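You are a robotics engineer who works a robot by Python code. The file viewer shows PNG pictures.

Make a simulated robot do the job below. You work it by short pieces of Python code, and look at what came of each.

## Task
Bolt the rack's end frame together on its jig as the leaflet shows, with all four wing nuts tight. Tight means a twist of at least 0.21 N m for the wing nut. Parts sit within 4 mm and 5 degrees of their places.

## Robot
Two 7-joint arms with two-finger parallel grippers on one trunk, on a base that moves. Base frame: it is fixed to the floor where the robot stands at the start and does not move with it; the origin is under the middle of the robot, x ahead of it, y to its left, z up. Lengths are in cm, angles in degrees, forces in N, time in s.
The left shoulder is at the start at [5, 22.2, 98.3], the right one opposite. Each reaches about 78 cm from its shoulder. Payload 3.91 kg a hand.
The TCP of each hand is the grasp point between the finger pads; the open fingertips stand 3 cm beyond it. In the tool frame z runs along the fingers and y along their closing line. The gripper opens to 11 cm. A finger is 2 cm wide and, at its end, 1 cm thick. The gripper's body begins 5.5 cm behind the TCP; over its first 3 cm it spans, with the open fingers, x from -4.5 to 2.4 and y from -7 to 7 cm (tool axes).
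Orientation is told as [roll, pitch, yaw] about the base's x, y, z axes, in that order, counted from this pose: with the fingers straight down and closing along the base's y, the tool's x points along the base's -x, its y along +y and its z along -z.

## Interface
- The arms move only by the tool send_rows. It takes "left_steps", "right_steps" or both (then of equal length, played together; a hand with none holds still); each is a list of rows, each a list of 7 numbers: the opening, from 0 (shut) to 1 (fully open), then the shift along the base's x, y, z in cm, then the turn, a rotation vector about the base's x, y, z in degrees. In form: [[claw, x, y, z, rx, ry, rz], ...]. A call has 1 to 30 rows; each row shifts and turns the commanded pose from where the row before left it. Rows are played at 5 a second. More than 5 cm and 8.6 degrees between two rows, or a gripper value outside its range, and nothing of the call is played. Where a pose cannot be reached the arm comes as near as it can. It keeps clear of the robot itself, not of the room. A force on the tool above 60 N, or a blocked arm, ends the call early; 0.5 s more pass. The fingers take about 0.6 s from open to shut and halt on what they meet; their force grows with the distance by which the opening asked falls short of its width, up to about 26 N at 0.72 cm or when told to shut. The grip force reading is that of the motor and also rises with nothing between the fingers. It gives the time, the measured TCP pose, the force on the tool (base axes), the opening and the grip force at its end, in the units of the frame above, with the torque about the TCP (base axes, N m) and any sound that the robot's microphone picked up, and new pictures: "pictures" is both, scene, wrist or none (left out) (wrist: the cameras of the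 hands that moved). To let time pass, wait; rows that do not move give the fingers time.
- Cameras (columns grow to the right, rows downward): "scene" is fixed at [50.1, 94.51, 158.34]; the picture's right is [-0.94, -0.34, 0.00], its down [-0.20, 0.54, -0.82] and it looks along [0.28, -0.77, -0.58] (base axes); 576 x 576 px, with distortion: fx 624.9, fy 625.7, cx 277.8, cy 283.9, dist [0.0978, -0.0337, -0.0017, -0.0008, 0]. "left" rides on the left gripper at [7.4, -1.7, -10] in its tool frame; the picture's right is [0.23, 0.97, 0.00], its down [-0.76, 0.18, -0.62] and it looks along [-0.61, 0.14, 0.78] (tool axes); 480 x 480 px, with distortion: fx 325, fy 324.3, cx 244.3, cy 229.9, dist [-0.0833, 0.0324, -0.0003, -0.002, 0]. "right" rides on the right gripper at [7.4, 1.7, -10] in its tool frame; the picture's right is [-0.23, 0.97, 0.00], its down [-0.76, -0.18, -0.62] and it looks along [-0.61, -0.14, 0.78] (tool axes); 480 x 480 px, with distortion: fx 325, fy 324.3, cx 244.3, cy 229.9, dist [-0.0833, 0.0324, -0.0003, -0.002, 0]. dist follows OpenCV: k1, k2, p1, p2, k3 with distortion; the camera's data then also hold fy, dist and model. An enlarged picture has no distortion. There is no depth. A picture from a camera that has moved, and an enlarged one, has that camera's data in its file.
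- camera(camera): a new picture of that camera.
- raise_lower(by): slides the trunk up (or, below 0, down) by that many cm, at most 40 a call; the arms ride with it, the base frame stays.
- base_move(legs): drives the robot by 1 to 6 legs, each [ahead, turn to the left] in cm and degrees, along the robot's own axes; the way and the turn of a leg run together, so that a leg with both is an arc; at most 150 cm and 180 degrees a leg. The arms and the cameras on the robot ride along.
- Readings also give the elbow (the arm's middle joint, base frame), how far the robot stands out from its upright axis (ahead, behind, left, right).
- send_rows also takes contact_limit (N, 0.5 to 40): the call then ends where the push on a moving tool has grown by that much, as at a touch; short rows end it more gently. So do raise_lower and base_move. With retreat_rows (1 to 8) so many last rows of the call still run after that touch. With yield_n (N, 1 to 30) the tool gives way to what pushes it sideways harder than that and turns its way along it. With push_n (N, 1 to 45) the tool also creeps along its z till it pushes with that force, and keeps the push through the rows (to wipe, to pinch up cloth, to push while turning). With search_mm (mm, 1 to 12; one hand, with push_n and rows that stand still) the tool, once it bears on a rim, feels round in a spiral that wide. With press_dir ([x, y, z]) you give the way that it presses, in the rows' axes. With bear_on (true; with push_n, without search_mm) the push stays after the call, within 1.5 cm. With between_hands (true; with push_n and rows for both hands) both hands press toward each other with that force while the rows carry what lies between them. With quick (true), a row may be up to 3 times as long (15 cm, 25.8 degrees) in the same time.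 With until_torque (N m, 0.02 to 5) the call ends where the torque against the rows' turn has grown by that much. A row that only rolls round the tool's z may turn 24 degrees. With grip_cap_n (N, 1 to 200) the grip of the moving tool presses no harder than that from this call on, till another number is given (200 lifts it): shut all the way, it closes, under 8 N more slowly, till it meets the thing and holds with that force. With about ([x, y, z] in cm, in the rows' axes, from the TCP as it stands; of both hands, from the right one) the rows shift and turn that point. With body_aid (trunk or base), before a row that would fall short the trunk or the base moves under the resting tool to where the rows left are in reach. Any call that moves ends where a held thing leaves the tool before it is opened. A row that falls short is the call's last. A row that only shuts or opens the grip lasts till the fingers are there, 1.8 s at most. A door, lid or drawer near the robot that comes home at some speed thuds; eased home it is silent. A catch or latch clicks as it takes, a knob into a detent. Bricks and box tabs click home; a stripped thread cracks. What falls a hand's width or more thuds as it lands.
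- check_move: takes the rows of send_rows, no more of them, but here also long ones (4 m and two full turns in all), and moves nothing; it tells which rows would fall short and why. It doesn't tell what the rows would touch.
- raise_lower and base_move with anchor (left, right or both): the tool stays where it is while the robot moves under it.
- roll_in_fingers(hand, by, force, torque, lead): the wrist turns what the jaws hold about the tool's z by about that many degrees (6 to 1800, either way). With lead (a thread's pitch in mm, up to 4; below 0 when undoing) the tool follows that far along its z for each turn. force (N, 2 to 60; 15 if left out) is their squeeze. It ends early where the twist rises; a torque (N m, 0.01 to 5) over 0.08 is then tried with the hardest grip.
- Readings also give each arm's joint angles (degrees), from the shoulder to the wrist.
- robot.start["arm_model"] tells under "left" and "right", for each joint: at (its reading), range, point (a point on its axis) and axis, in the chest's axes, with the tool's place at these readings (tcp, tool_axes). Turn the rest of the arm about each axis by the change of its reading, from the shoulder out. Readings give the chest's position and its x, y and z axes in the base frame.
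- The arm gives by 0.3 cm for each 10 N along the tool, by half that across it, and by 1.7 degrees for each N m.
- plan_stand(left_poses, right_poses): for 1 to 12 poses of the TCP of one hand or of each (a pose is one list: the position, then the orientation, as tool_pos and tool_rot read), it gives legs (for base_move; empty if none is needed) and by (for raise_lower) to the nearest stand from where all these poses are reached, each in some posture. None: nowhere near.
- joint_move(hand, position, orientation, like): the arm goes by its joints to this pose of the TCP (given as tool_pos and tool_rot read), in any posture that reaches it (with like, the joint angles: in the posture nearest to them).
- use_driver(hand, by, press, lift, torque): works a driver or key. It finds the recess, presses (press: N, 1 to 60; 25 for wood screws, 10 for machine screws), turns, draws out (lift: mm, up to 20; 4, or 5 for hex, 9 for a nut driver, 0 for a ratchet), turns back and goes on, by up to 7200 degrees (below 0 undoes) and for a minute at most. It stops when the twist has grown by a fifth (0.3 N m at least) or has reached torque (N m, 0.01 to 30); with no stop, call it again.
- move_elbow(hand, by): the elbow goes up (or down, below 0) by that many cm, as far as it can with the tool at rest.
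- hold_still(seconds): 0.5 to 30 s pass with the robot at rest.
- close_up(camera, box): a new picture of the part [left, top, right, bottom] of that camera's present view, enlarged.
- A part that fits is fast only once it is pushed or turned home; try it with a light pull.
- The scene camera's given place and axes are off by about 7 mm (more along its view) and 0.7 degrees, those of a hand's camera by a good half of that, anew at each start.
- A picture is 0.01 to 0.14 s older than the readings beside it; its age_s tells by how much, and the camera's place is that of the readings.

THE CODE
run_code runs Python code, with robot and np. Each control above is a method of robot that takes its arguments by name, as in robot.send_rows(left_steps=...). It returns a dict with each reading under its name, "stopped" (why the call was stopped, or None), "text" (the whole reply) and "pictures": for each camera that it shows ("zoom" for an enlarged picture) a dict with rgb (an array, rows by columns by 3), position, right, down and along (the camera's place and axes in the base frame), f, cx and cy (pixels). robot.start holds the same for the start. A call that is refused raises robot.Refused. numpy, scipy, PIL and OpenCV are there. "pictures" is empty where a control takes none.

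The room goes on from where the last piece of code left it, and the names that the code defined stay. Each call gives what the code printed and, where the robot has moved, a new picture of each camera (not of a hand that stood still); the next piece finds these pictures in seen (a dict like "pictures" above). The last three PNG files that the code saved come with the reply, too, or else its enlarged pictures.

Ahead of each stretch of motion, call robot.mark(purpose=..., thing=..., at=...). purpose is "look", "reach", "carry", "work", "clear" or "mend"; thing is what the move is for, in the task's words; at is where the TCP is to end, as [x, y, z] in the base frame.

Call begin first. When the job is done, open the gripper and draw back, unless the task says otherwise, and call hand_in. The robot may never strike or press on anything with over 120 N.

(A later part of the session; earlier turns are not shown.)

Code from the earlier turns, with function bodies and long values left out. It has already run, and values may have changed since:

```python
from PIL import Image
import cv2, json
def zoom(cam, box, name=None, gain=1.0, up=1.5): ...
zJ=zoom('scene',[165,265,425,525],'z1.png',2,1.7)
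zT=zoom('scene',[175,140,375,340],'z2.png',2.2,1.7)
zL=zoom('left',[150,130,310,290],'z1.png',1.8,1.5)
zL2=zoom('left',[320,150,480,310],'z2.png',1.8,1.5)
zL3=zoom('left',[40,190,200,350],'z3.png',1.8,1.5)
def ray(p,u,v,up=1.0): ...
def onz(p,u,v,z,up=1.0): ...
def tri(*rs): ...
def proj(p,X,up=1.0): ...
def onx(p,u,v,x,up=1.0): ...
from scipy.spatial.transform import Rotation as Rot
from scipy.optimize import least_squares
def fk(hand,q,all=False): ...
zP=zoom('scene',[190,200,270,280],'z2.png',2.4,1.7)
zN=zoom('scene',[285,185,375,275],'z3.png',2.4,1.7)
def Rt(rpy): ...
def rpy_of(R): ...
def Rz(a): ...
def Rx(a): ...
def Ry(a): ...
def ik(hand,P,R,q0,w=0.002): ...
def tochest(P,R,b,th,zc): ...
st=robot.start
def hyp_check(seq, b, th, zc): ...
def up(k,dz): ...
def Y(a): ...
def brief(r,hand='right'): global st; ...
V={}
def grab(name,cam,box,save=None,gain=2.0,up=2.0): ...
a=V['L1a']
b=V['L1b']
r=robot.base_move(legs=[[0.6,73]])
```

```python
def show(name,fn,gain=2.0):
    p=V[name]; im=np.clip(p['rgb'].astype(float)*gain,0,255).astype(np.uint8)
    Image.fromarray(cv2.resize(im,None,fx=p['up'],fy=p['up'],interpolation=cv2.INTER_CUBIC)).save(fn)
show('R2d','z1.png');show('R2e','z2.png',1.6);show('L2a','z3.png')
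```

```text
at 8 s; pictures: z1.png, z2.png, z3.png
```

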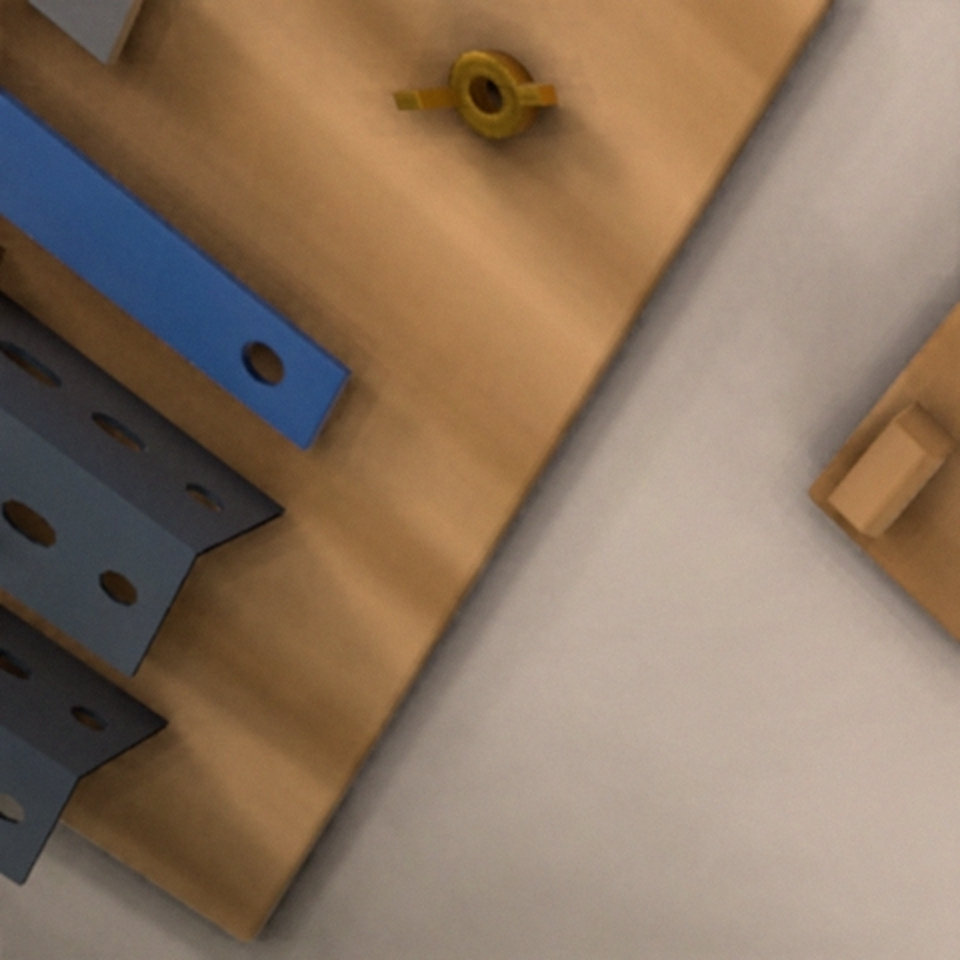

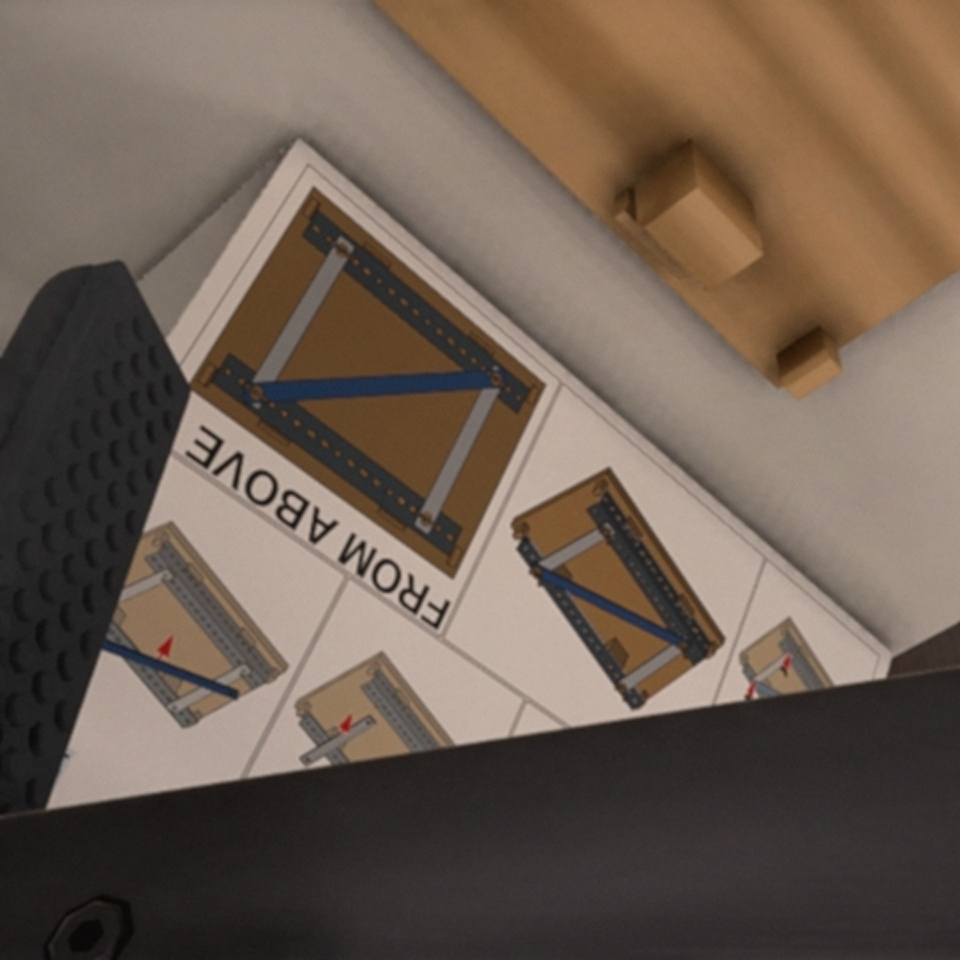

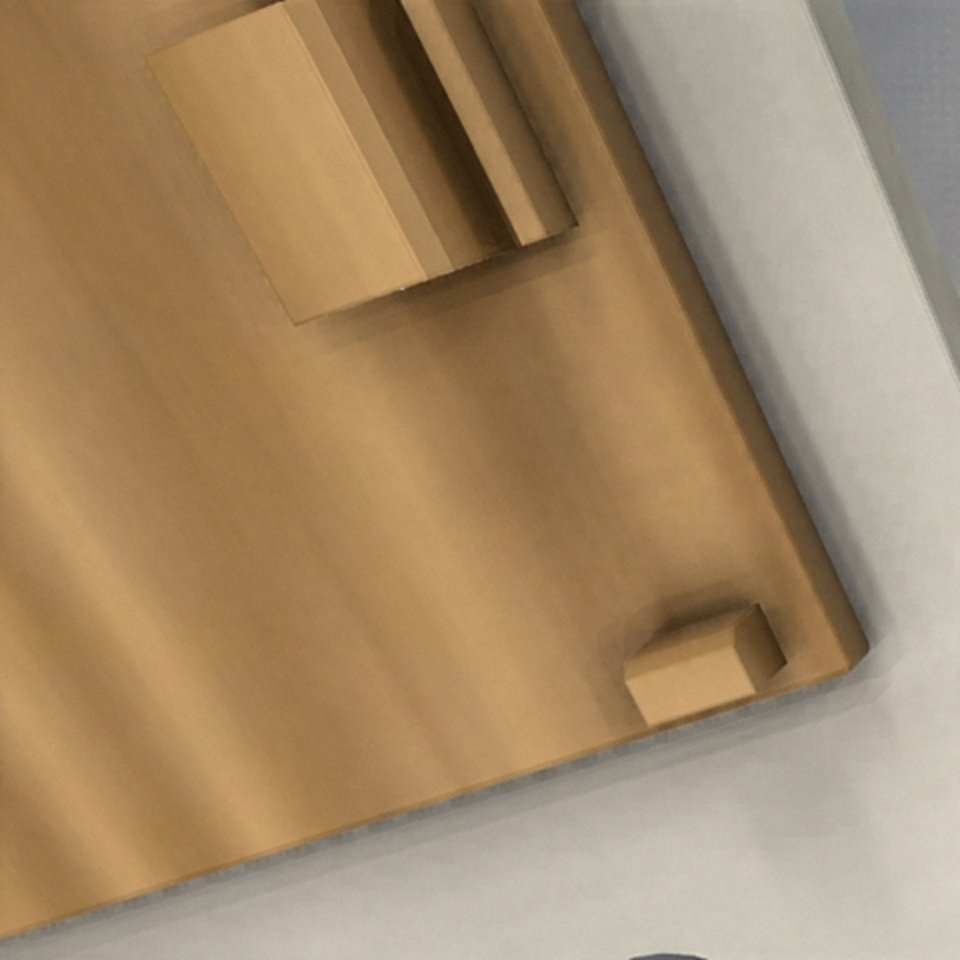

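```python
from scipy.spatial.transform import Slerp
from scipy.interpolate import PchipInterpolator
GR=[1.0]
def cur(): return np.array(st['right_tool_pos'],float),Rt(st['right_tool_rot'])
def plan(wps,vmax=4.0,wmax=8.0,ease=True,start=None,nmin=2):
    # wps: list of (P,R,opening); a smooth path through them
    P0,Rr=cur() if start is None else start
    Ps=[P0]+[np.array(w[0],float) for w in wps];Rs=[Rr]+[w[1] for w in wps];G=[GR[0]]+[w[2] for w in wps]
    seg=[max(np.linalg.norm(Ps[i+1]-Ps[i])/vmax,np.degrees(Rot.from_matrix(Rs[i+1]@Rs[i].T).magnitude())/wmax,1e-3) for i in range(len(wps))]
    T=np.r_[0,np.cumsum(seg)]
    fp=PchipInterpolator(T,np.array(Ps));sl=Slerp(T,Rot.from_matrix(np.array(Rs)))
    n=max(nmin,int(np.ceil(T[-1]))+(2 if ease else 0))
    while True:
        w=np.ones(n)
        if ease and n>=5: w[0]=0.45;w[-1]=0.3;w[-2]=0.7;w[1]=0.85
        ts=np.r_[0,np.cumsum(w)]/w.sum()*T[-1];ts[-1]=T[-1]
        pp=fp(ts);rr=sl(ts);gg=np.interp(ts,T,G)
        rows=[[float(np.clip(gg[i+1],0,1)),*map(float,pp[i+1]-pp[i]),*map(float,(rr[i+1]*rr[i].inv()).as_rotvec(degrees=True))] for i in range(n)]
        a=np.array(rows)
        if np.linalg.norm(a[:,1:4],axis=1).max()<4.95 and np.linalg.norm(a[:,4:],axis=1).max()<8.55: return rows
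        n+=1
def run(rows,check=True,**kw):
    if check and len(rows)<=30:
        c=robot.check_move(right_steps=rows)
        if 'every row is in reach' not in c['text']: print('CHECK:',c['text']); return None
    for i in range(0,len(rows),30):
        r=robot.send_rows(right_steps=rows[i:i+30],**kw); 
        if r['stopped']: break
    GR[0]=rows[-1][0]; brief(r); return r
def go(wps,vmax=4.0,wmax=8.0,ease=True,nmin=2,**kw):
    return run(plan(wps,vmax,wmax,ease,nmin=nmin),**kw)
robot.mark(purpose='reach',thing='first post',at=[96.5,-21,91.3])
r=go([([86,-5,111],Y(-72),0.6)])
grab('R3a','right',[130,0,400,270],'z1.png',2.0)
```

```text
t 13.0 stopped None | pos [85.85, -4.88, 110.96] rot [-0.1, 0.1, -72.2] F [0.3, 0.0, -0.4] M [0.02, 0.0, 0.01] w 6.6 gf 0.1 
   q [29.7, 123.9, -27.2, 100.0, -60.3, 91.4, -53.4] elbow [67.79, -27.35, 128.28] chest [27.04, -2.84, 113.76]
at 13 s; pictures: scene, right, z1.png
```

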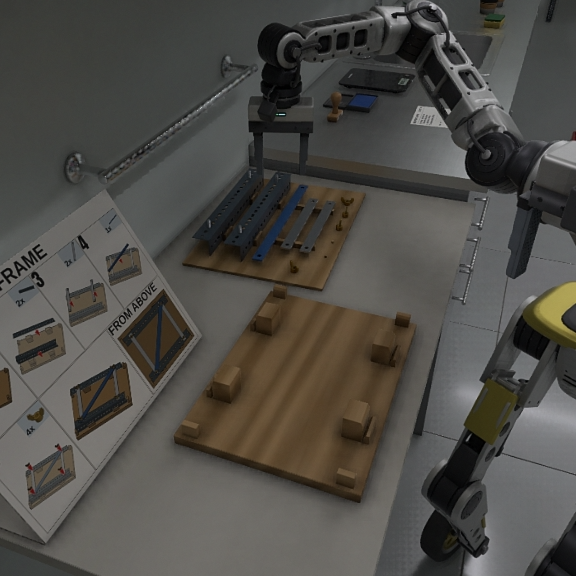

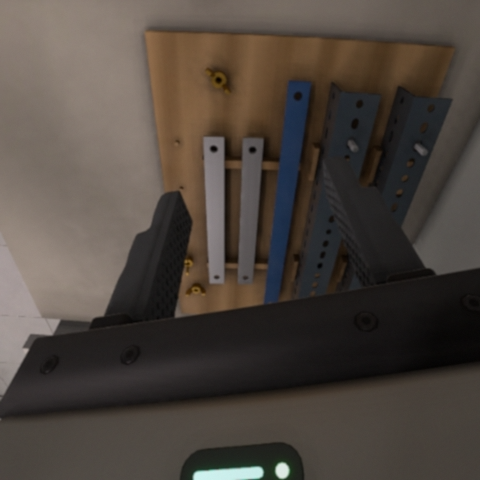

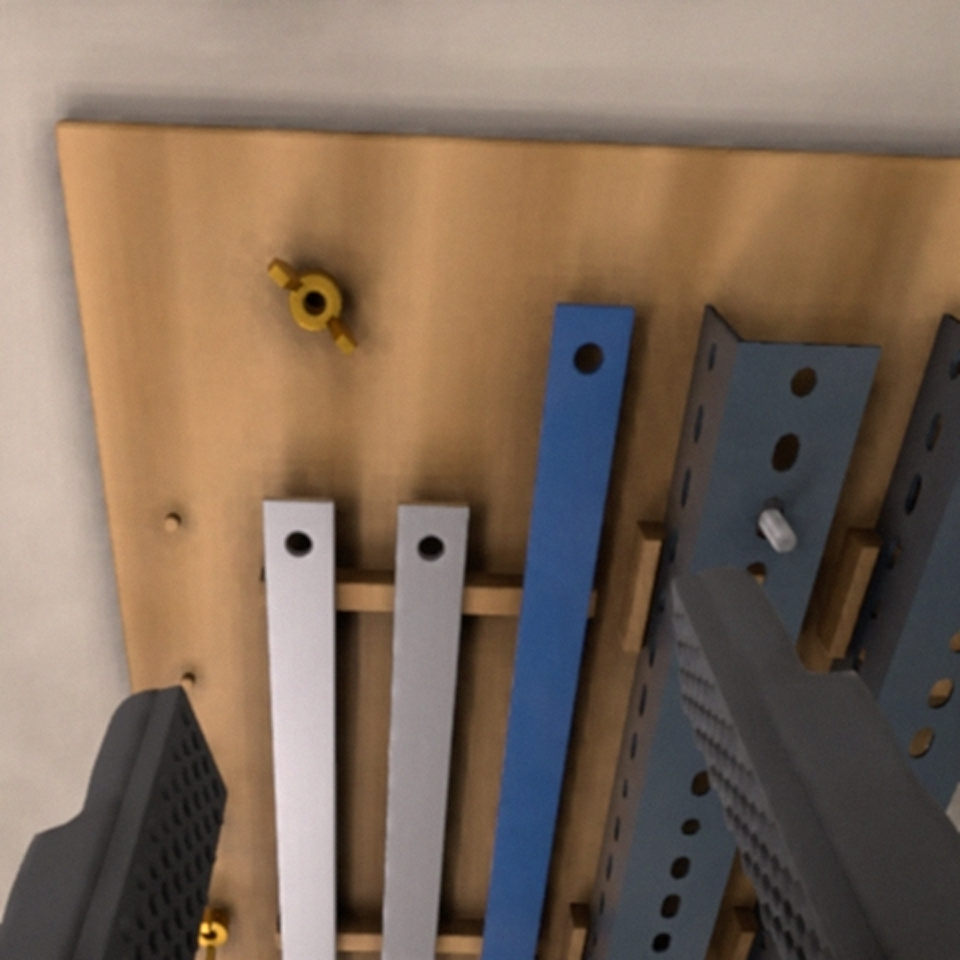

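```python
grab('R3b','right',[310,35,460,185],'z1.png',2.0)
grab('R3c','right',[190,55,320,185],'z2.png',1.8)
grab('R3d','right',[175,215,285,325],'z3.png',1.8)
grab('S3','scene',[235,10,345,190],None,1.8,1.6);
```

```text
at 13 s; pictures: z1.png, z2.png, z3.png
```

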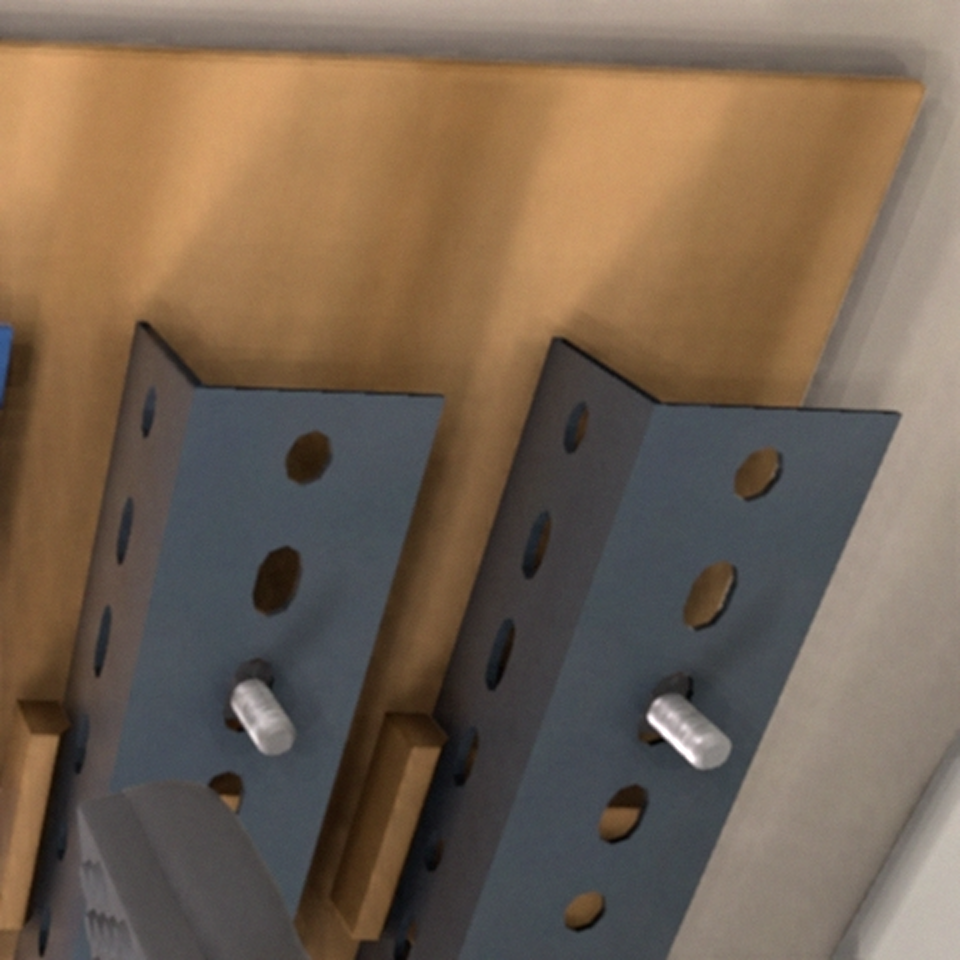

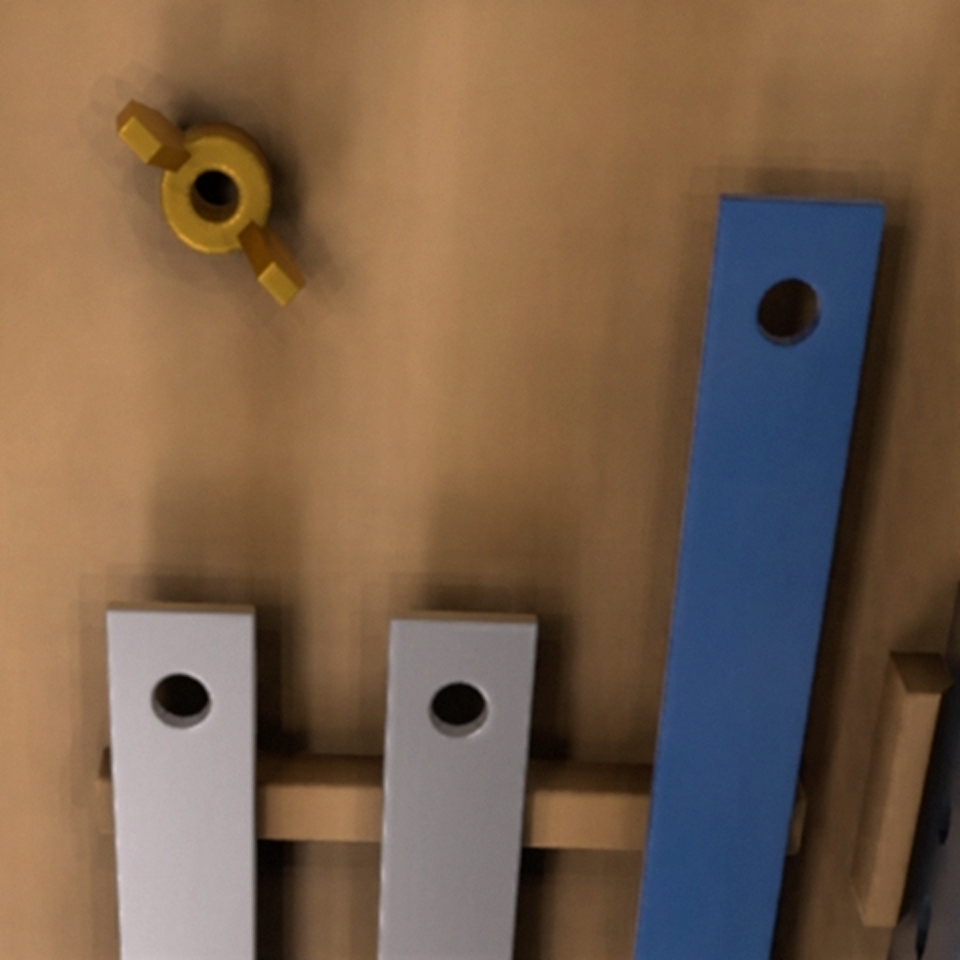

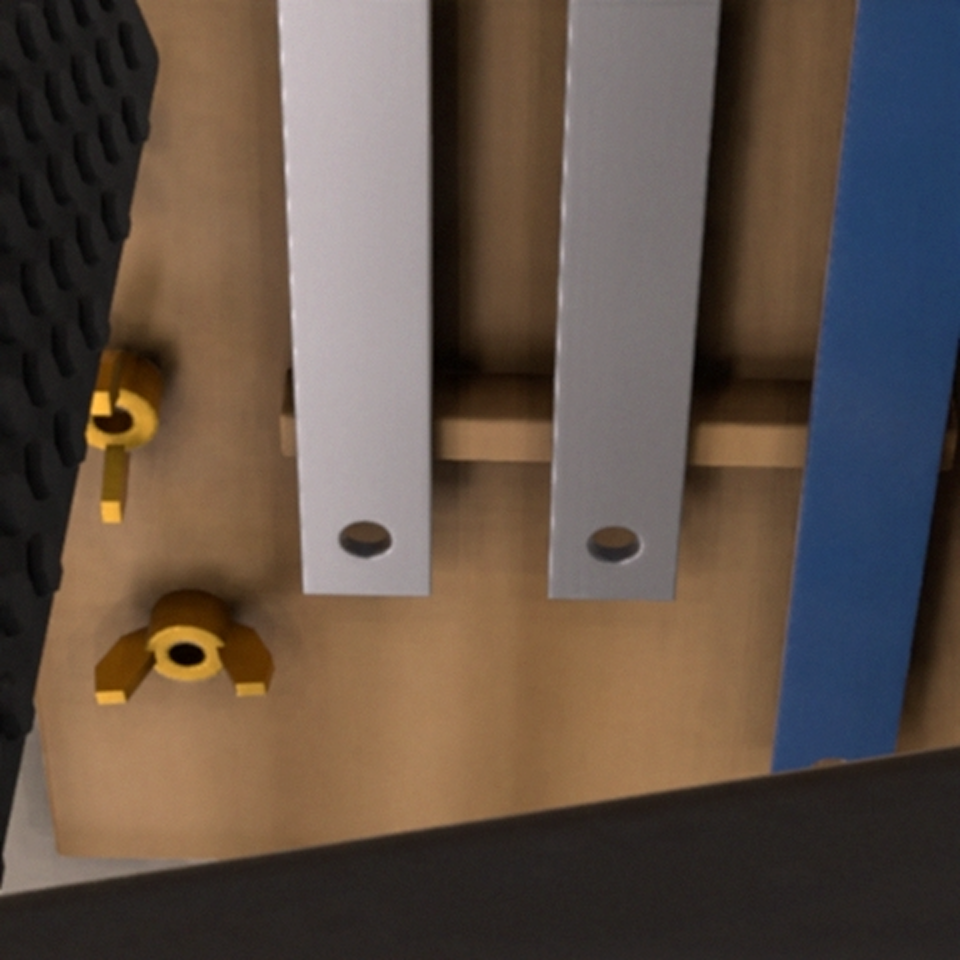

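```python
show('S3','z1.png',1.8); show('R1a','z2.png',1.8)
print(proj(V['S3'],[st['right_tool_pos'],np.array(st['right_tool_pos'])+[0,0,19]],1.6))
```

```text
[[415.49 761.42]
 [417.46 194.26]]
at 13 s; pictures: z1.png, z2.png
```

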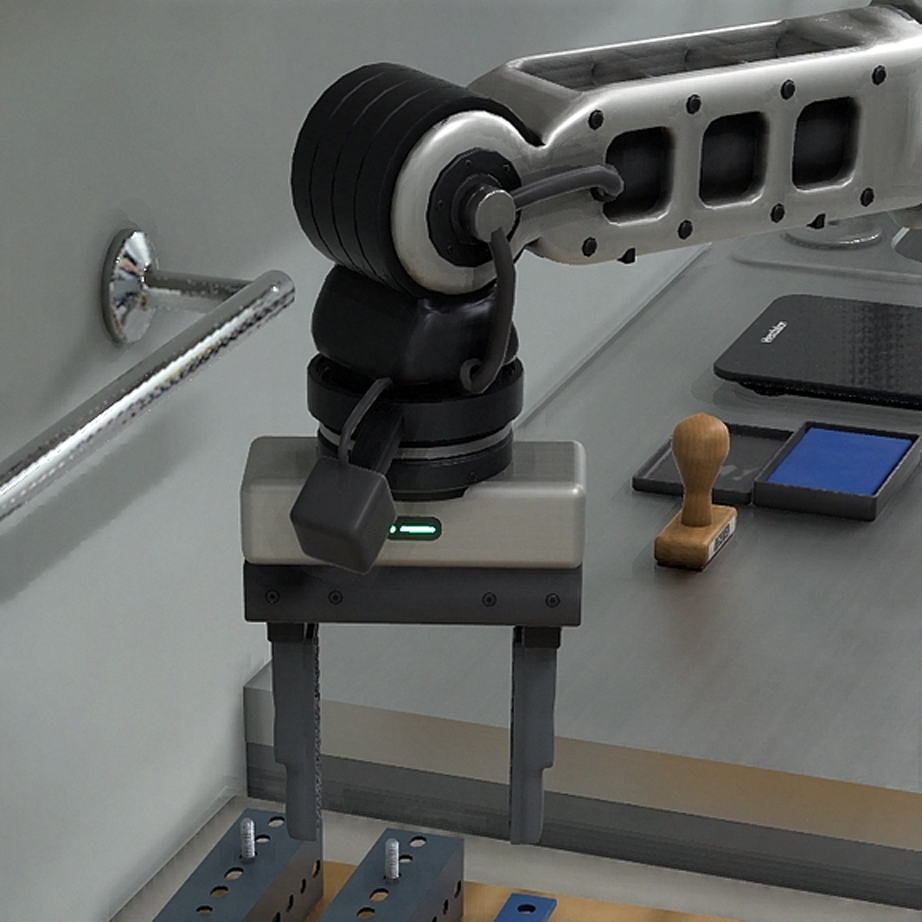

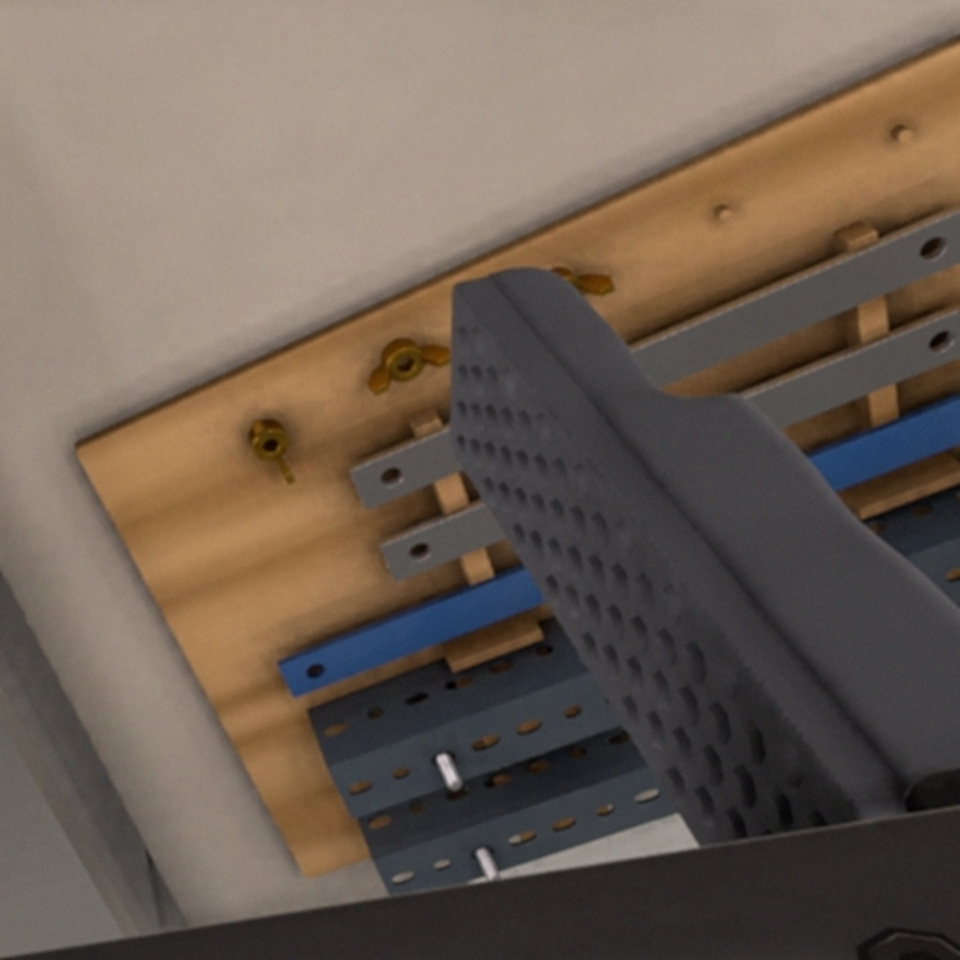

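```python
for n,p,u in (('zJ',zJ,1.7),('zT',zT,1.7),('zP',zP,1.7),('zN',zN,1.7)):
    V[n]=dict(p,cam='scene',up=u)
for n,p in (('L0a',zL),('L0b',zL2),('L0c',zL3)):
    V[n]=dict(p,cam='left',up=1.5,tp=np.array(robot.start['left_tool_pos']),tr=np.array(robot.start['left_tool_rot']))
OBS={}
def ob(view,**kw):
    for k,uv in kw.items(): OBS[(view,k)]=uv
ob('zJ',jNL=(947,227),jNH=(736,866),jFH=(34,643),jFL=(399,101),bNHa=(669,579),bNHb=(697,507),bNLa=(781,298),bNLb=(804,244),bFHa=(244,457),bFHb=(285,390),bFLa=(401,206),bFLb=(434,154),bFHa0=(246,524),bFLa0=(402,270),trNH=(593,94))
ob('zT',trNH=(724,728),trFH=(34,601),trNL=(933,258),u1=(411,564),u2=(625,232),g11=(548,509),g12=(673,297),g21=(643,524),g22=(758,310),Bc2=(565,166),Be2=(493,157),Ac2=(433,148),Ae2=(361,139))
ob('zP',Ae=(27,454),Be=(411,521),Bc=(623,558),Ac=(233,490),Bb=(632,756),Ab=(248,687),Bh1=(532,508),Ah1=(148,441),Bh2=(574,451),Ah2=(193,386),u1=(846,679))
ob('zN',n1=(97,896),n3=(655,306),n4=(676,176),u2=(189,29),g12=(298,175),g22=(488,203),g21=(231,679),g11=(24,642),p1=(441,766),p2=(517,609),trNL=(875,91))
ob('L0a',jNL=(120,160),bNLa=(542,500),bNLb=(396,472)); ob('L0b',jNH=(619,350)); ob('L0c',trNH=(405,341))
ob('L1a',trNH=(631,42),trFH=(636,821),u1=(492,519),g11=(308,412),g21=(289,288),Ae=(544,872),Be=(536,730),Bc=(533,641),Ac=(542,795),Bb=(531,584),Ab=(540,737),n1=(510,289),jFL=(784,339),Bh1=(507,688),Bh2=(454,690),Ah1=(517,837),Ah2=(469,839),p1=(274,137),p2=(80,146))
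ob('L1b',g12=(354,442),g22=(305,324),n2=(512,172),n3=(324,180),n4=(156,218))
ob('L1c',bFLa=(517,238),bFLb=(385,236),bFHb=(950,248),bFLa0=(474,202))
ob('L2a',bNHb=(146,58),bNHa=(296,325),jNH=(849,668))
ob('R1a',trNL=(77,449),n3=(405,363),n4=(271,444),g22=(391,476),g12=(420,550),u2=(316,671),g21=(933,248),g11=(940,341),p1=(904,135),p2=(724,214),Bc2=(333,772),Be2=(354,818))
ob('R2a',jFL=(136,265),bFLb=(604,474),bFLa=(752,624),bFLa0=(765,565))
ob('R2b',bFHb=(396,345),bFHa=(518,467),bFHa0=(499,373),jFH=(546,715))
ob('R2c',bNLa=(204,199),bNLb=(91,22),bNHb=(505,663),bNHa=(581,780),jNH=(838,826))
ob('R2d',n1=(486,95),u1=(263,363),Bb=(283,512),Bc=(195,554),Be=(133,676),Ab=(166,724),Ac=(78,778),Ae=(23,884),Bh1=(118,587),Bh2=(29,523),trFH=(250,942))
ob('R3a',trNH=(58,125),p1=(171,523))
ob('R3b',trFH=(922,86),Bb=(138,323),Bc=(197,388),Be=(444,398),Ab=(554,339),Ac=(656,404),Ae=(901,414),Bh1=(308,458),Bh2=(277,581),Ah1=(758,474),Ah2=(709,595))
ob('R3c',n1=(214,196),u1=(788,312),g21=(181,701),g11=(458,709))
ob('R3d',g22=(365,539),g12=(614,544),n4=(186,653),n3=(113,420),trNL=(58,855))
CAL={'scene':np.zeros(6),'left':np.zeros(6),'right':np.zeros(6)};PE={};PT={}
def posekey(p): return None if p['cam']=='scene' else (p['cam'],)+tuple(np.round(p['position'],2))
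def corr(p,cal=None,pe=None):
    cal=CAL[p['cam']] if cal is None else cal
    C=np.array([p['right'],p['down'],p['along']],float).T
    U,_,Wt=np.linalg.svd(C);C=U@Wt
    pos=np.array(p['position'],float)+C@cal[:3];C=C@Rot.from_rotvec(np.radians(cal[3:])).as_matrix()
    if pe is None: pe=PE.get(posekey(p))
    if pe is not None:
        Q=Rot.from_rotvec(np.radians(pe[3:])).as_matrix();pos=p['tp']+Q@(pos-p['tp'])+pe[:3];C=Q@C
    q=dict(p);q.update(position=pos,right=C[:,0],down=C[:,1],along=C[:,2]);return q
def cray(v,u_,v_): return ray(corr(V[v]),u_,v_,V[v]['up'])
def conz(v,u_,v_,z): return onz(corr(V[v]),u_,v_,z,V[v]['up'])
def cproj(v,X): return proj(corr(V[v]),X,V[v]['up'])
SAMEZ=[['jNL','jNH','jFH','jFL','bFHa0','bFLa0'],['bNHa','bNHb','bNLa','bNLb','bFHa','bFHb','bFLa','bFLb'],['trNH','trFH','trNL'],['Ae','Be','Ac','Bc','Bh1','Bh2','Ah1','Ah2','Bc2','Be2'],['u1','u2','g11','g12','g21','g22'],['n1','n3','n4']]
SP,SR=0.06,0.08
def bundle(verbose=True):
    names=sorted({k for v,k in OBS});cnt={k:len({posekey(V[v]) for v,kk in OBS if kk==k}) for k in names}
    names=[k for k in names if cnt[k]>=2]
    obs=[(v,k,uv) for (v,k),uv in OBS.items() if k in names]
    views=sorted({v for v,_,_ in obs});pk=sorted({posekey(V[v]) for v in views}-{None})
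    X0=np.array([PT[k] if k in PT else tri(*[cray(v,*uv) for v,kk,uv in obs if kk==k])[0] for k in names])
    cams=['scene','left','right'];ix={k:i for i,k in enumerate(names)}
    x0=np.r_[np.concatenate([CAL[c] for c in cams]),np.concatenate([PE.get(k,np.zeros(6)) for k in pk]),X0.ravel()]
    by={v:([ix[k] for vv,k,_ in obs if vv==v],np.array([uv for vv,k,uv in obs if vv==v],float)) for v in views}
    def f(x):
        cal=dict(zip(cams,x[:18].reshape(3,6)));pe=dict(zip(pk,x[18:18+6*len(pk)].reshape(-1,6)));X=x[18+6*len(pk):].reshape(-1,3);r=[]
        for v in views:
            p=V[v];q=corr(p,cal[p['cam']],pe.get(posekey(p)));i,uv=by[v]
            r.append(((proj(q,X[i],p['up'])-uv)/1.5).ravel())
        r+= [cal['scene']/[.6,.6,1,.6,.6,.6],cal['left']/.35,cal['right']/.35]+[pe[k]/[SP,SP,SP,SR,SR,SR] for k in pk]
        for g in SAMEZ:
            z=X[[ix[k] for k in g if k in ix],2]
            if len(z)>1: r.append((z-z.mean())/0.02)
        return np.concatenate(r)
    s=least_squares(f,x0,loss='soft_l1',f_scale=2.0,x_scale=0.1);x=s.x
    cov=np.linalg.inv(s.jac.T@s.jac);sd=np.sqrt(np.diag(cov))
    for c,a in zip(cams,x[:18].reshape(3,6)): CAL[c]=a
    for k,a in zip(pk,x[18:18+6*len(pk)].reshape(-1,6)): PE[k]=a
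    for k,a in zip(names,x[18+6*len(pk):].reshape(-1,3)): PT[k]=a
    for i,c in enumerate(cams): print(c,CAL[c],'+-',sd[6*i:6*i+6])
    es=[]
    for v,k,uv in obs:
        e=cproj(v,PT[k])[0]-uv;es.append(e)
        if np.abs(e).max()>4: print('  big',v,k,e)
    print('rms',np.sqrt(np.mean(np.square(es))))
    if verbose:
        for k in pk: print(k[0],np.array(k[1:]),PE[k])
        for k,d in zip(names,sd[18+6*len(pk):].reshape(-1,3)): print(k,PT[k],d)
bundle()
```

```text
scene [ 0.26 -0.5  -0.04 -0.39 -0.13  0.1 ] +- [0.18 0.25 0.25 0.06 0.08 0.08]
left [-0.31 -0.07  0.32 -0.19 -0.34  0.3 ] +- [0.1  0.19 0.22 0.14 0.12 0.08]
right [-0.44 -0.29 -0.47  0.3  -0.02  0.56] +- [0.07 0.18 0.22 0.09 0.09 0.08]
  big zT trNH [-4.49 -0.08]
rms 0.9272085624167351
left [ 38.19   8.46 121.03] [-0.04  0.02  0.02  0.02  0.   -0.02]
left [ 38.43  34.54 136.58] [ 0.   -0.03  0.01 -0.04 -0.01 -0.01]
left [ 65.52  -3.28 136.64] [ 0.08 -0.02 -0.04 -0.01 -0.04  0.02]
right [ 48.08 -36.74 136.7 ] [-0.01 -0.01 -0.01  0.    0.05 -0.01]
right [ 65.47   8.26 136.55] [ 0.    0.02  0.01  0.07  0.01 -0.04]
right [ 85.3    2.5  120.97] [-0.02  0.02  0.01  0.01  0.02  0.03]
Ab [101.4   -4.15  86.73] [0.09 0.08 0.28]
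Ac [101.35  -4.09  90.73] [0.08 0.08 0.28]
Ae [105.12  -3.96  90.72] [0.09 0.08 0.28]
Ah1 [103.36  -4.99  90.73] [0.09 0.08 0.28]
Ah2 [103.42  -6.88  90.73] [0.09 0.08 0.28]
Bb [94.38 -4.4  86.75] [0.08 0.07 0.28]
Bc [94.37 -4.37 90.73] [0.07 0.07 0.28]
Bc2 [ 95.79 -38.53  90.74] [0.15 0.12 0.28]
Be [98.13 -4.23 90.72] [0.08 0.07 0.28]
Be2 [ 99.4  -38.43  90.73] [0.12 0.11 0.28]
Bh1 [96.36 -5.25 90.73] [0.08 0.07 0.28]
Bh2 [96.42 -7.16 90.73] [0.08 0.07 0.28]
bFHa [80.15 33.47 91.54] [0.08 0.09 0.28]
bFHa0 [80.22 33.51 87.58] [0.08 0.09 0.28]
bFHb [80.11 29.49 91.55] [0.08 0.08 0.28]
bFLa [79.8  16.5  91.54] [0.07 0.07 0.28]
bFLa0 [79.91 16.58 87.58] [0.07 0.07 0.28]
bFLb [79.73 12.55 91.55] [0.06 0.06 0.28]
bNHa [62.54 33.83 91.54] [0.07 0.07 0.28]
bNHb [62.47 29.88 91.54] [0.07 0.07 0.28]
bNLa [62.22 16.84 91.55] [0.06 0.06 0.28]
bNLb [62.11 12.81 91.54] [0.06 0.06 0.28]
g11 [ 86.97 -11.8   88.24] [0.07 0.07 0.28]
g12 [ 87.71 -31.78  88.24] [0.08 0.08 0.28]
g21 [ 82.78 -11.95  88.24] [0.06 0.06 0.28]
g22 [ 83.51 -31.95  88.24] [0.08 0.08 0.28]
jFH [85.47 41.85 87.56] [0.09 0.11 0.28]
jFL [84.71  4.02 87.57] [0.07 0.07 0.28]
jNH [57.61 42.33 87.56] [0.08 0.08 0.28]
jNL [56.84  4.47 87.57] [0.07 0.07 0.28]
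n1 [83.08 -4.98 87.54] [0.06 0.06 0.28]
n3 [ 79.23 -30.11  87.52] [0.07 0.07 0.28]
n4 [ 80.34 -35.86  87.52] [0.08 0.08 0.28]
p1 [ 78.57 -12.08  87.08] [0.06 0.07 0.28]
p2 [ 78.79 -18.11  87.05] [0.07 0.07 0.28]
trFH [105.88  -0.14  86.51] [0.1  0.08 0.28]
trNH [76.05 -1.26 86.51] [0.06 0.06 0.28]
trNL [ 77.58 -43.12  86.52] [0.08 0.09 0.28]
u1 [90.95 -5.73 88.24] [0.07 0.07 0.28]
u2 [ 92.13 -37.54  88.24] [0.09 0.1  0.28]
at 13 s; pictures: none, as the robot has not moved
```

```python
r=go([([95.5,-19.3,99.5],Y(-86),0.5),([96.9,-21.4,94.5],Y(-87.8),0.48),([96.9,-21.4,90.8],Y(-87.8),0.48)],vmax=3.0)
grab('R4a','right',[130,20,400,290],'z1.png',2.0)
grab('S4','scene',[215,165,311,261],'z2.png',2.2,1.6);
```

```text
t 16.1 stopped None | pos [97.05, -21.46, 90.79] rot [0.2, -0.1, -87.6] F [0.1, -0.1, 1.5] M [-0.01, 0.01, -0.01] w 5.27 gf 0.0 
   q [40.2, 110.9, -74.6, 72.2, -63.0, 65.8, -74.0] elbow [70.85, -28.19, 120.79] chest [27.04, -2.83, 113.76]
at 16 s; pictures: scene, right, z1.png, z2.png
```

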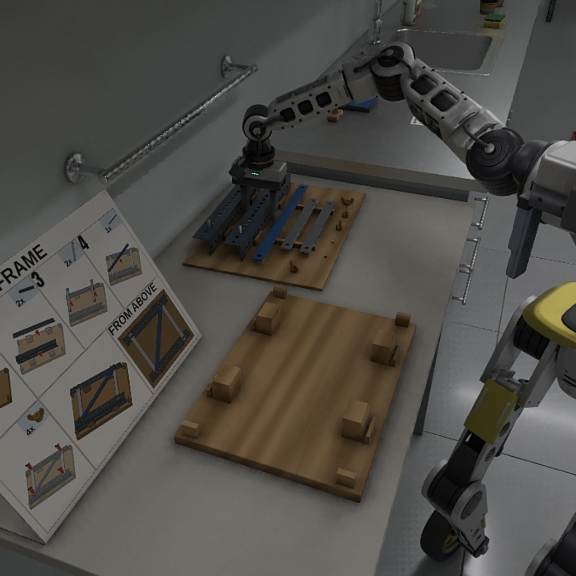

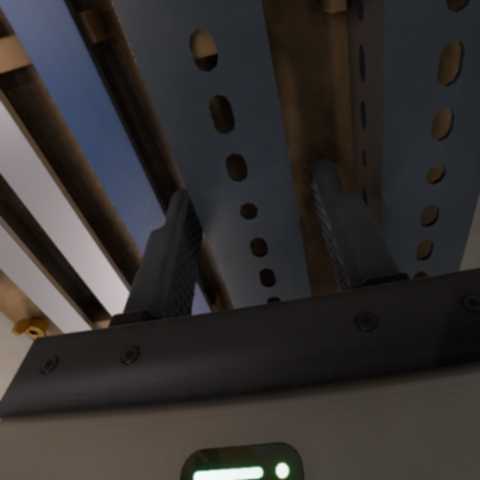

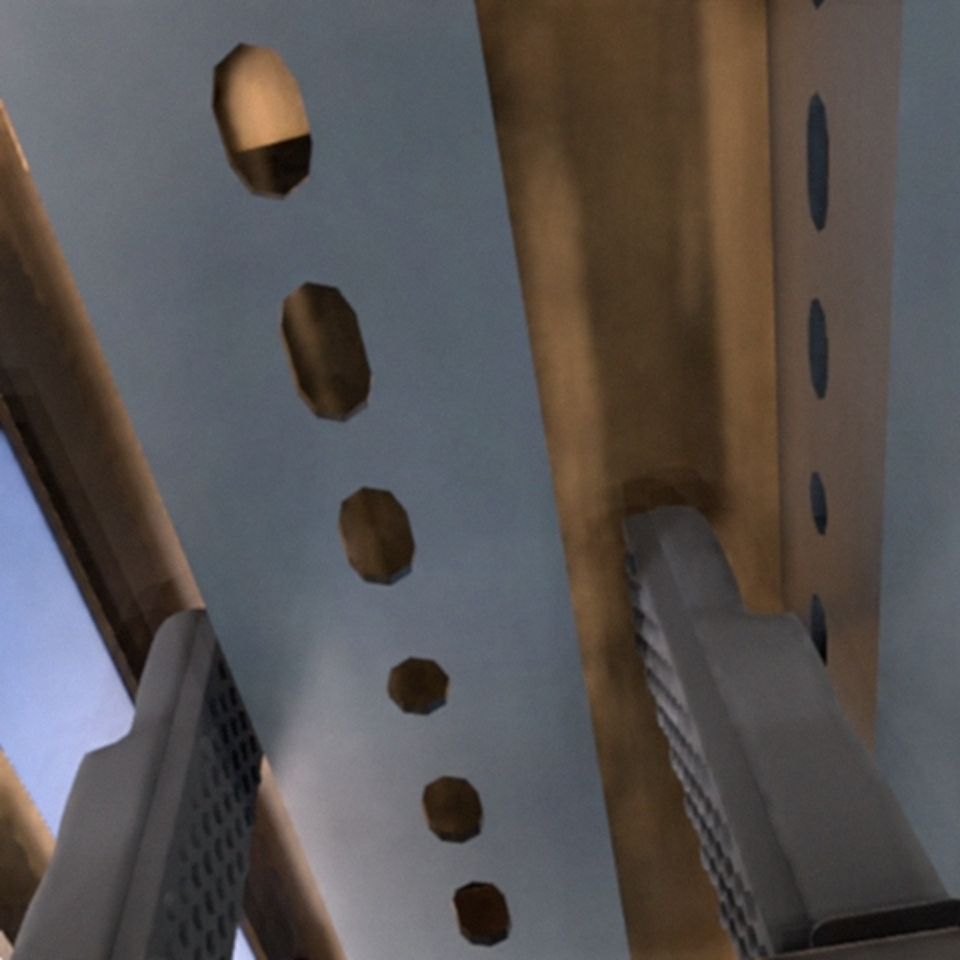

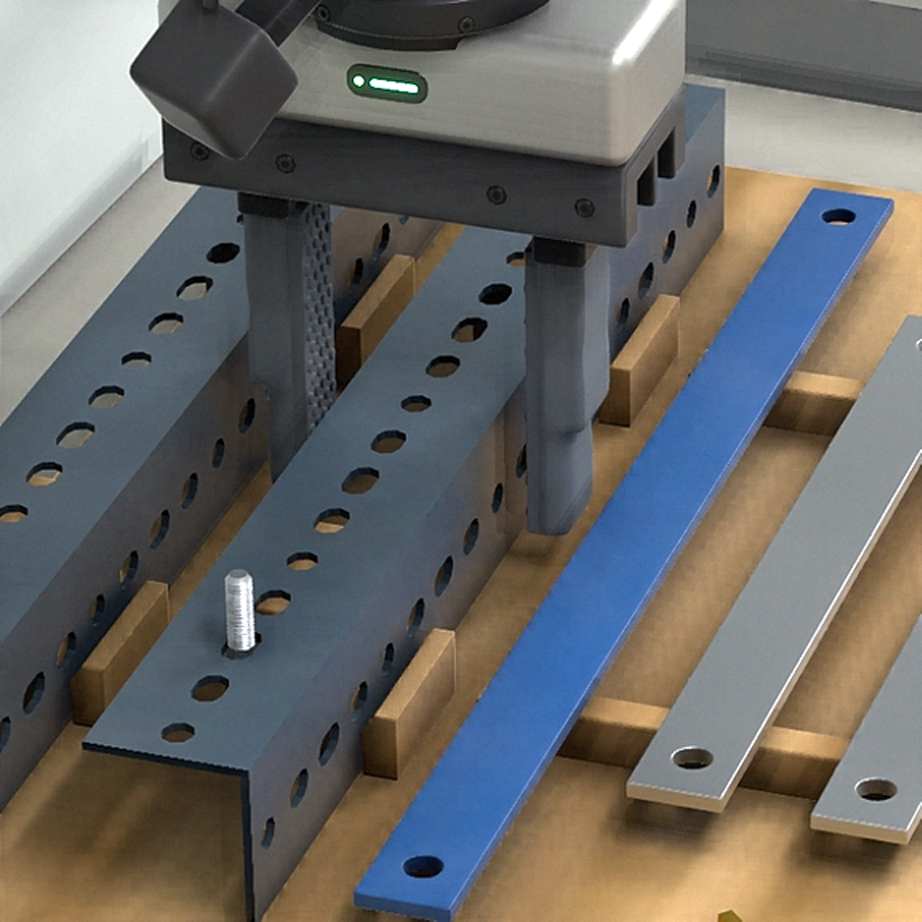

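```python
ob('S4',Bh1=(178,732),Bh2=(210,688),Bh6=(332,521),Bh7=(360,480),Bh8=(389,441),Bh9=(416,403),Bh10=(443,366),Bh11=(469,329),u1=(423,866),u2=(838,216),g11=(693,758),g21=(875,789),Bc2=(724,89))
ob('R4a',Bh6=(262,120),Bh7=(326,351),Bh8=(377,536),Bh9=(418,686),Bh10=(452,809),Bh11=(482,913))
SAMEZ[3]+=['Bh6','Bh7','Bh8','Bh9','Bh10','Bh11']
bundle(False)
def totool(v,X): return Rt(V[v]['tr']).T@(X-V[v]['tp'])
def toolray(v,u_,v_):
    p=V[v];o,d=ray(corr(p,None,np.zeros(6)),u_,v_,p['up']);R=Rt(p['tr']);return R.T@(o-p['tp']),R.T@d
def tool_on(v,u_,v_,ax,val):
    o,d=toolray(v,u_,v_);return o+d*(val-o[ax])/d[ax]
for v,uv,y in [('R4a',(205,609),-2.635),('R4a',(624,518),2.635),('R3a',(181,687),-3.3),('R3a',(672,577),3.3),('R3a',(227,795),-3.3),('R4a',(263,755),-2.635),('R2e',(122,263),-5.5),('R2e',(190,383),-5.5),('R2c',(532,895),5.5),('R1a',(455,288),5.5),('R1a',(452,440),5.5)]:
    print(v,uv,'on y',tool_on(v,*uv,1,y),'on z=3',tool_on(v,*uv,2,3))
for k in ['Bh1','Bh2','Bh6','Bh7','Bh8','Bh9','Bh10','Bh11','Bc','Be','Bc2']: print(k,PT[k])
```

```text
scene [ 0.29 -0.49 -0.02 -0.39 -0.15  0.11] +- [0.17 0.25 0.23 0.06 0.08 0.07]
left [-0.32 -0.06  0.32 -0.19 -0.33  0.29] +- [0.1  0.19 0.22 0.14 0.11 0.08]
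right [-0.45 -0.27 -0.46  0.31 -0.    0.54] +- [0.07 0.18 0.22 0.08 0.08 0.08]
  big zT trNH [-4.51 -0.08]
  big R1a Bc2 [-2.9  -5.07]
rms 0.9021584681175012
R4a (205, 609) on y [ 1.58 -2.63  1.73] on z=3 [ 0.91 -3.06  3.  ]
R4a (624, 518) on y [1.42 2.63 2.04] on z=3 [0.9  2.73 3.  ]
R3a (181, 687) on y [ 0.82 -3.3   2.75] on z=3 [ 0.69 -3.39  3.  ]
R3a (672, 577) on y [1.05 3.3  2.39] on z=3 [0.73 3.39 3.  ]
R3a (227, 795) on y [-1.07 -3.3   2.75] on z=3 [-1.24 -3.39  3.  ]
R4a (263, 755) on y [-0.76 -2.63  1.67] on z=3 [-1.75 -3.09  3.  ]
R2e (122, 263) on y [ 1.16 -5.5   2.68] on z=3 [ 0.99 -5.67  3.  ]
R2e (190, 383) on y [-0.62 -5.5   2.77] on z=3 [-0.77 -5.62  3.  ]
R2c (532, 895) on y [0.97 5.5  3.09] on z=3 [1.02 5.47 3.  ]
R1a (455, 288) on y [0.7  5.5  3.05] on z=3 [0.73 5.48 3.  ]
R1a (452, 440) on y [-1.14  5.5   3.1 ] on z=3 [-1.07  5.47  3.  ]
Bh1 [96.36 -5.24 90.75]
Bh2 [96.43 -7.15 90.75]
Bh6 [ 96.72 -14.73  90.75]
Bh7 [ 96.79 -16.65  90.75]
Bh8 [ 96.86 -18.58  90.75]
Bh9 [ 96.92 -20.5   90.75]
Bh10 [ 96.99 -22.4   90.75]
Bh11 [ 97.08 -24.3   90.75]
Bc [94.37 -4.36 90.75]
Be [98.13 -4.22 90.74]
Bc2 [ 95.65 -38.52  90.76]
at 16 s; pictures: none, as the robot has not moved
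```

```python
r=run([[0.40,-0.1,0,0,-0.1,0.05,-0.1],[0.2,-0.07,0,0,0,0,-0.1],[0.0,0,0,0,0,0,0],[0,0,0,0,0,0,0]],check=False)
grab('R5a','right',[130,20,400,290],'z1.png',2.0);
```

```text
t 17.6 stopped None | pos [96.91, -21.38, 90.83] rot [0.2, -0.1, -87.5] F [0.2, -0.6, -0.2] M [0.02, -0.06, 0.02] w 3.76 gf 25.6 
   q [40.2, 111.4, -74.8, 72.9, -62.9, 65.5, -73.9] elbow [71.01, -28.16, 120.91] chest [27.07, -2.84, 113.76]
at 18 s; pictures: scene, right, z1.png
```

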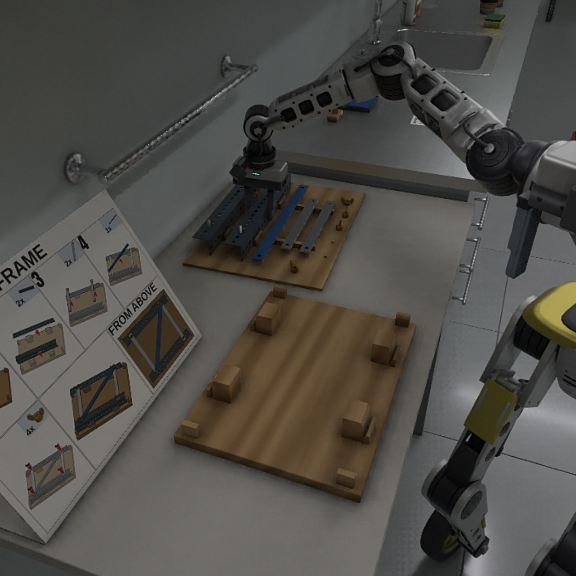

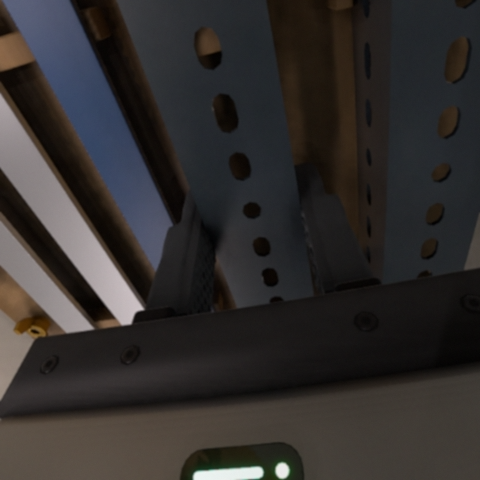

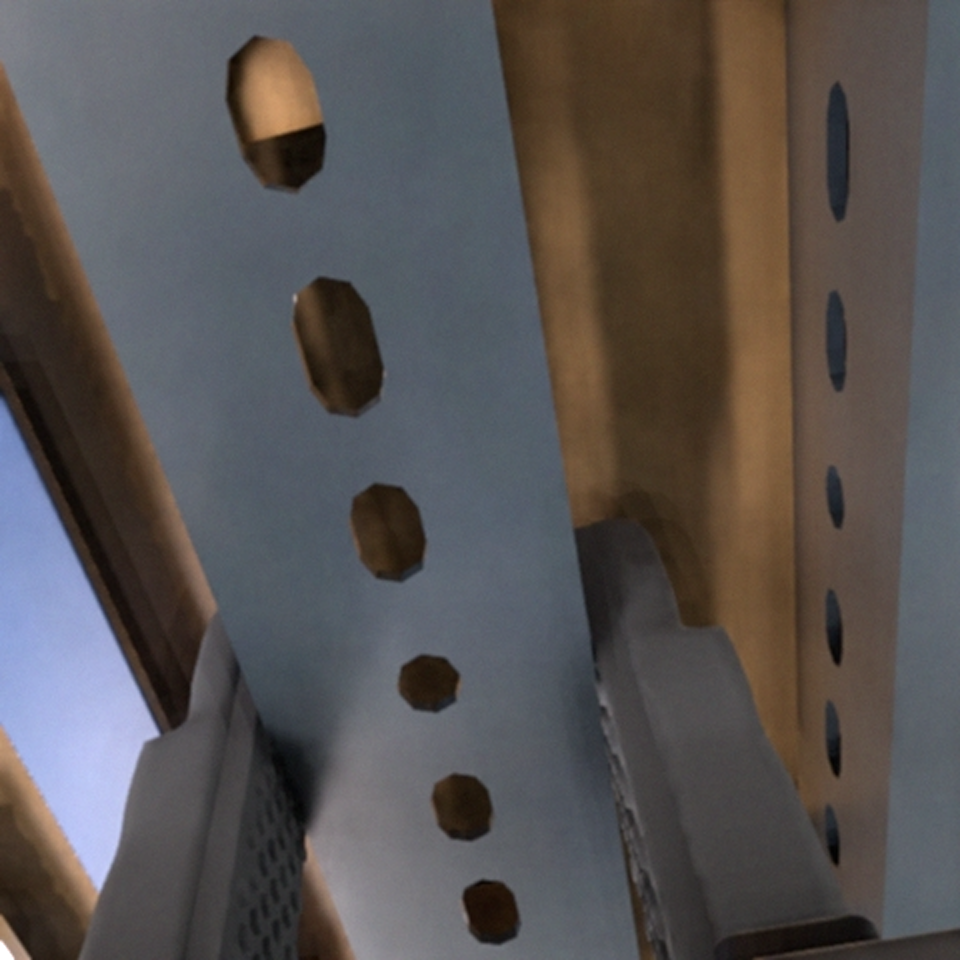

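```python
robot.mark(purpose='carry',thing='first post',at=[61.04,23.4,91.7])
P,R=cur()
rows=plan([(P+[0,0,2.2],R,0)],vmax=0.9,ease=False)
rows+=plan([(P+[-1.2,0.8,6.8],R,0),([80,2,99.5],Y(-89.5),0),([62.5,21.6,98.6],Y(-91),0),([61.04,23.42,96.4],Y(-91.16),0)],vmax=3.6,start=(P+[0,0,2.2],R))
print(len(rows));r=run(rows)
grab('R6a','right',[130,20,400,290],'z1.png',2.0)
grab('S6a','scene',[315,400,411,496],'z2.png',2.2,1.6);
grab('S6b','scene',[345,255,441,351],'z3.png',2.2,1.6);
```

```text
23
t 23.4 stopped None | pos [60.84, 23.3, 96.26] rot [-0.3, 0.0, -91.1] F [0.2, 0.0, -3.8] M [-0.01, -0.03, -0.04] w 3.76 gf 25.7 
   q [-51.3, 144.8, 45.5, 114.7, -66.9, 61.3, 32.8] elbow [72.95, 0.3, 128.32] chest [27.06, -2.82, 113.84]
at 23 s; pictures: scene, right, z1.png, z2.png, z3.png
```

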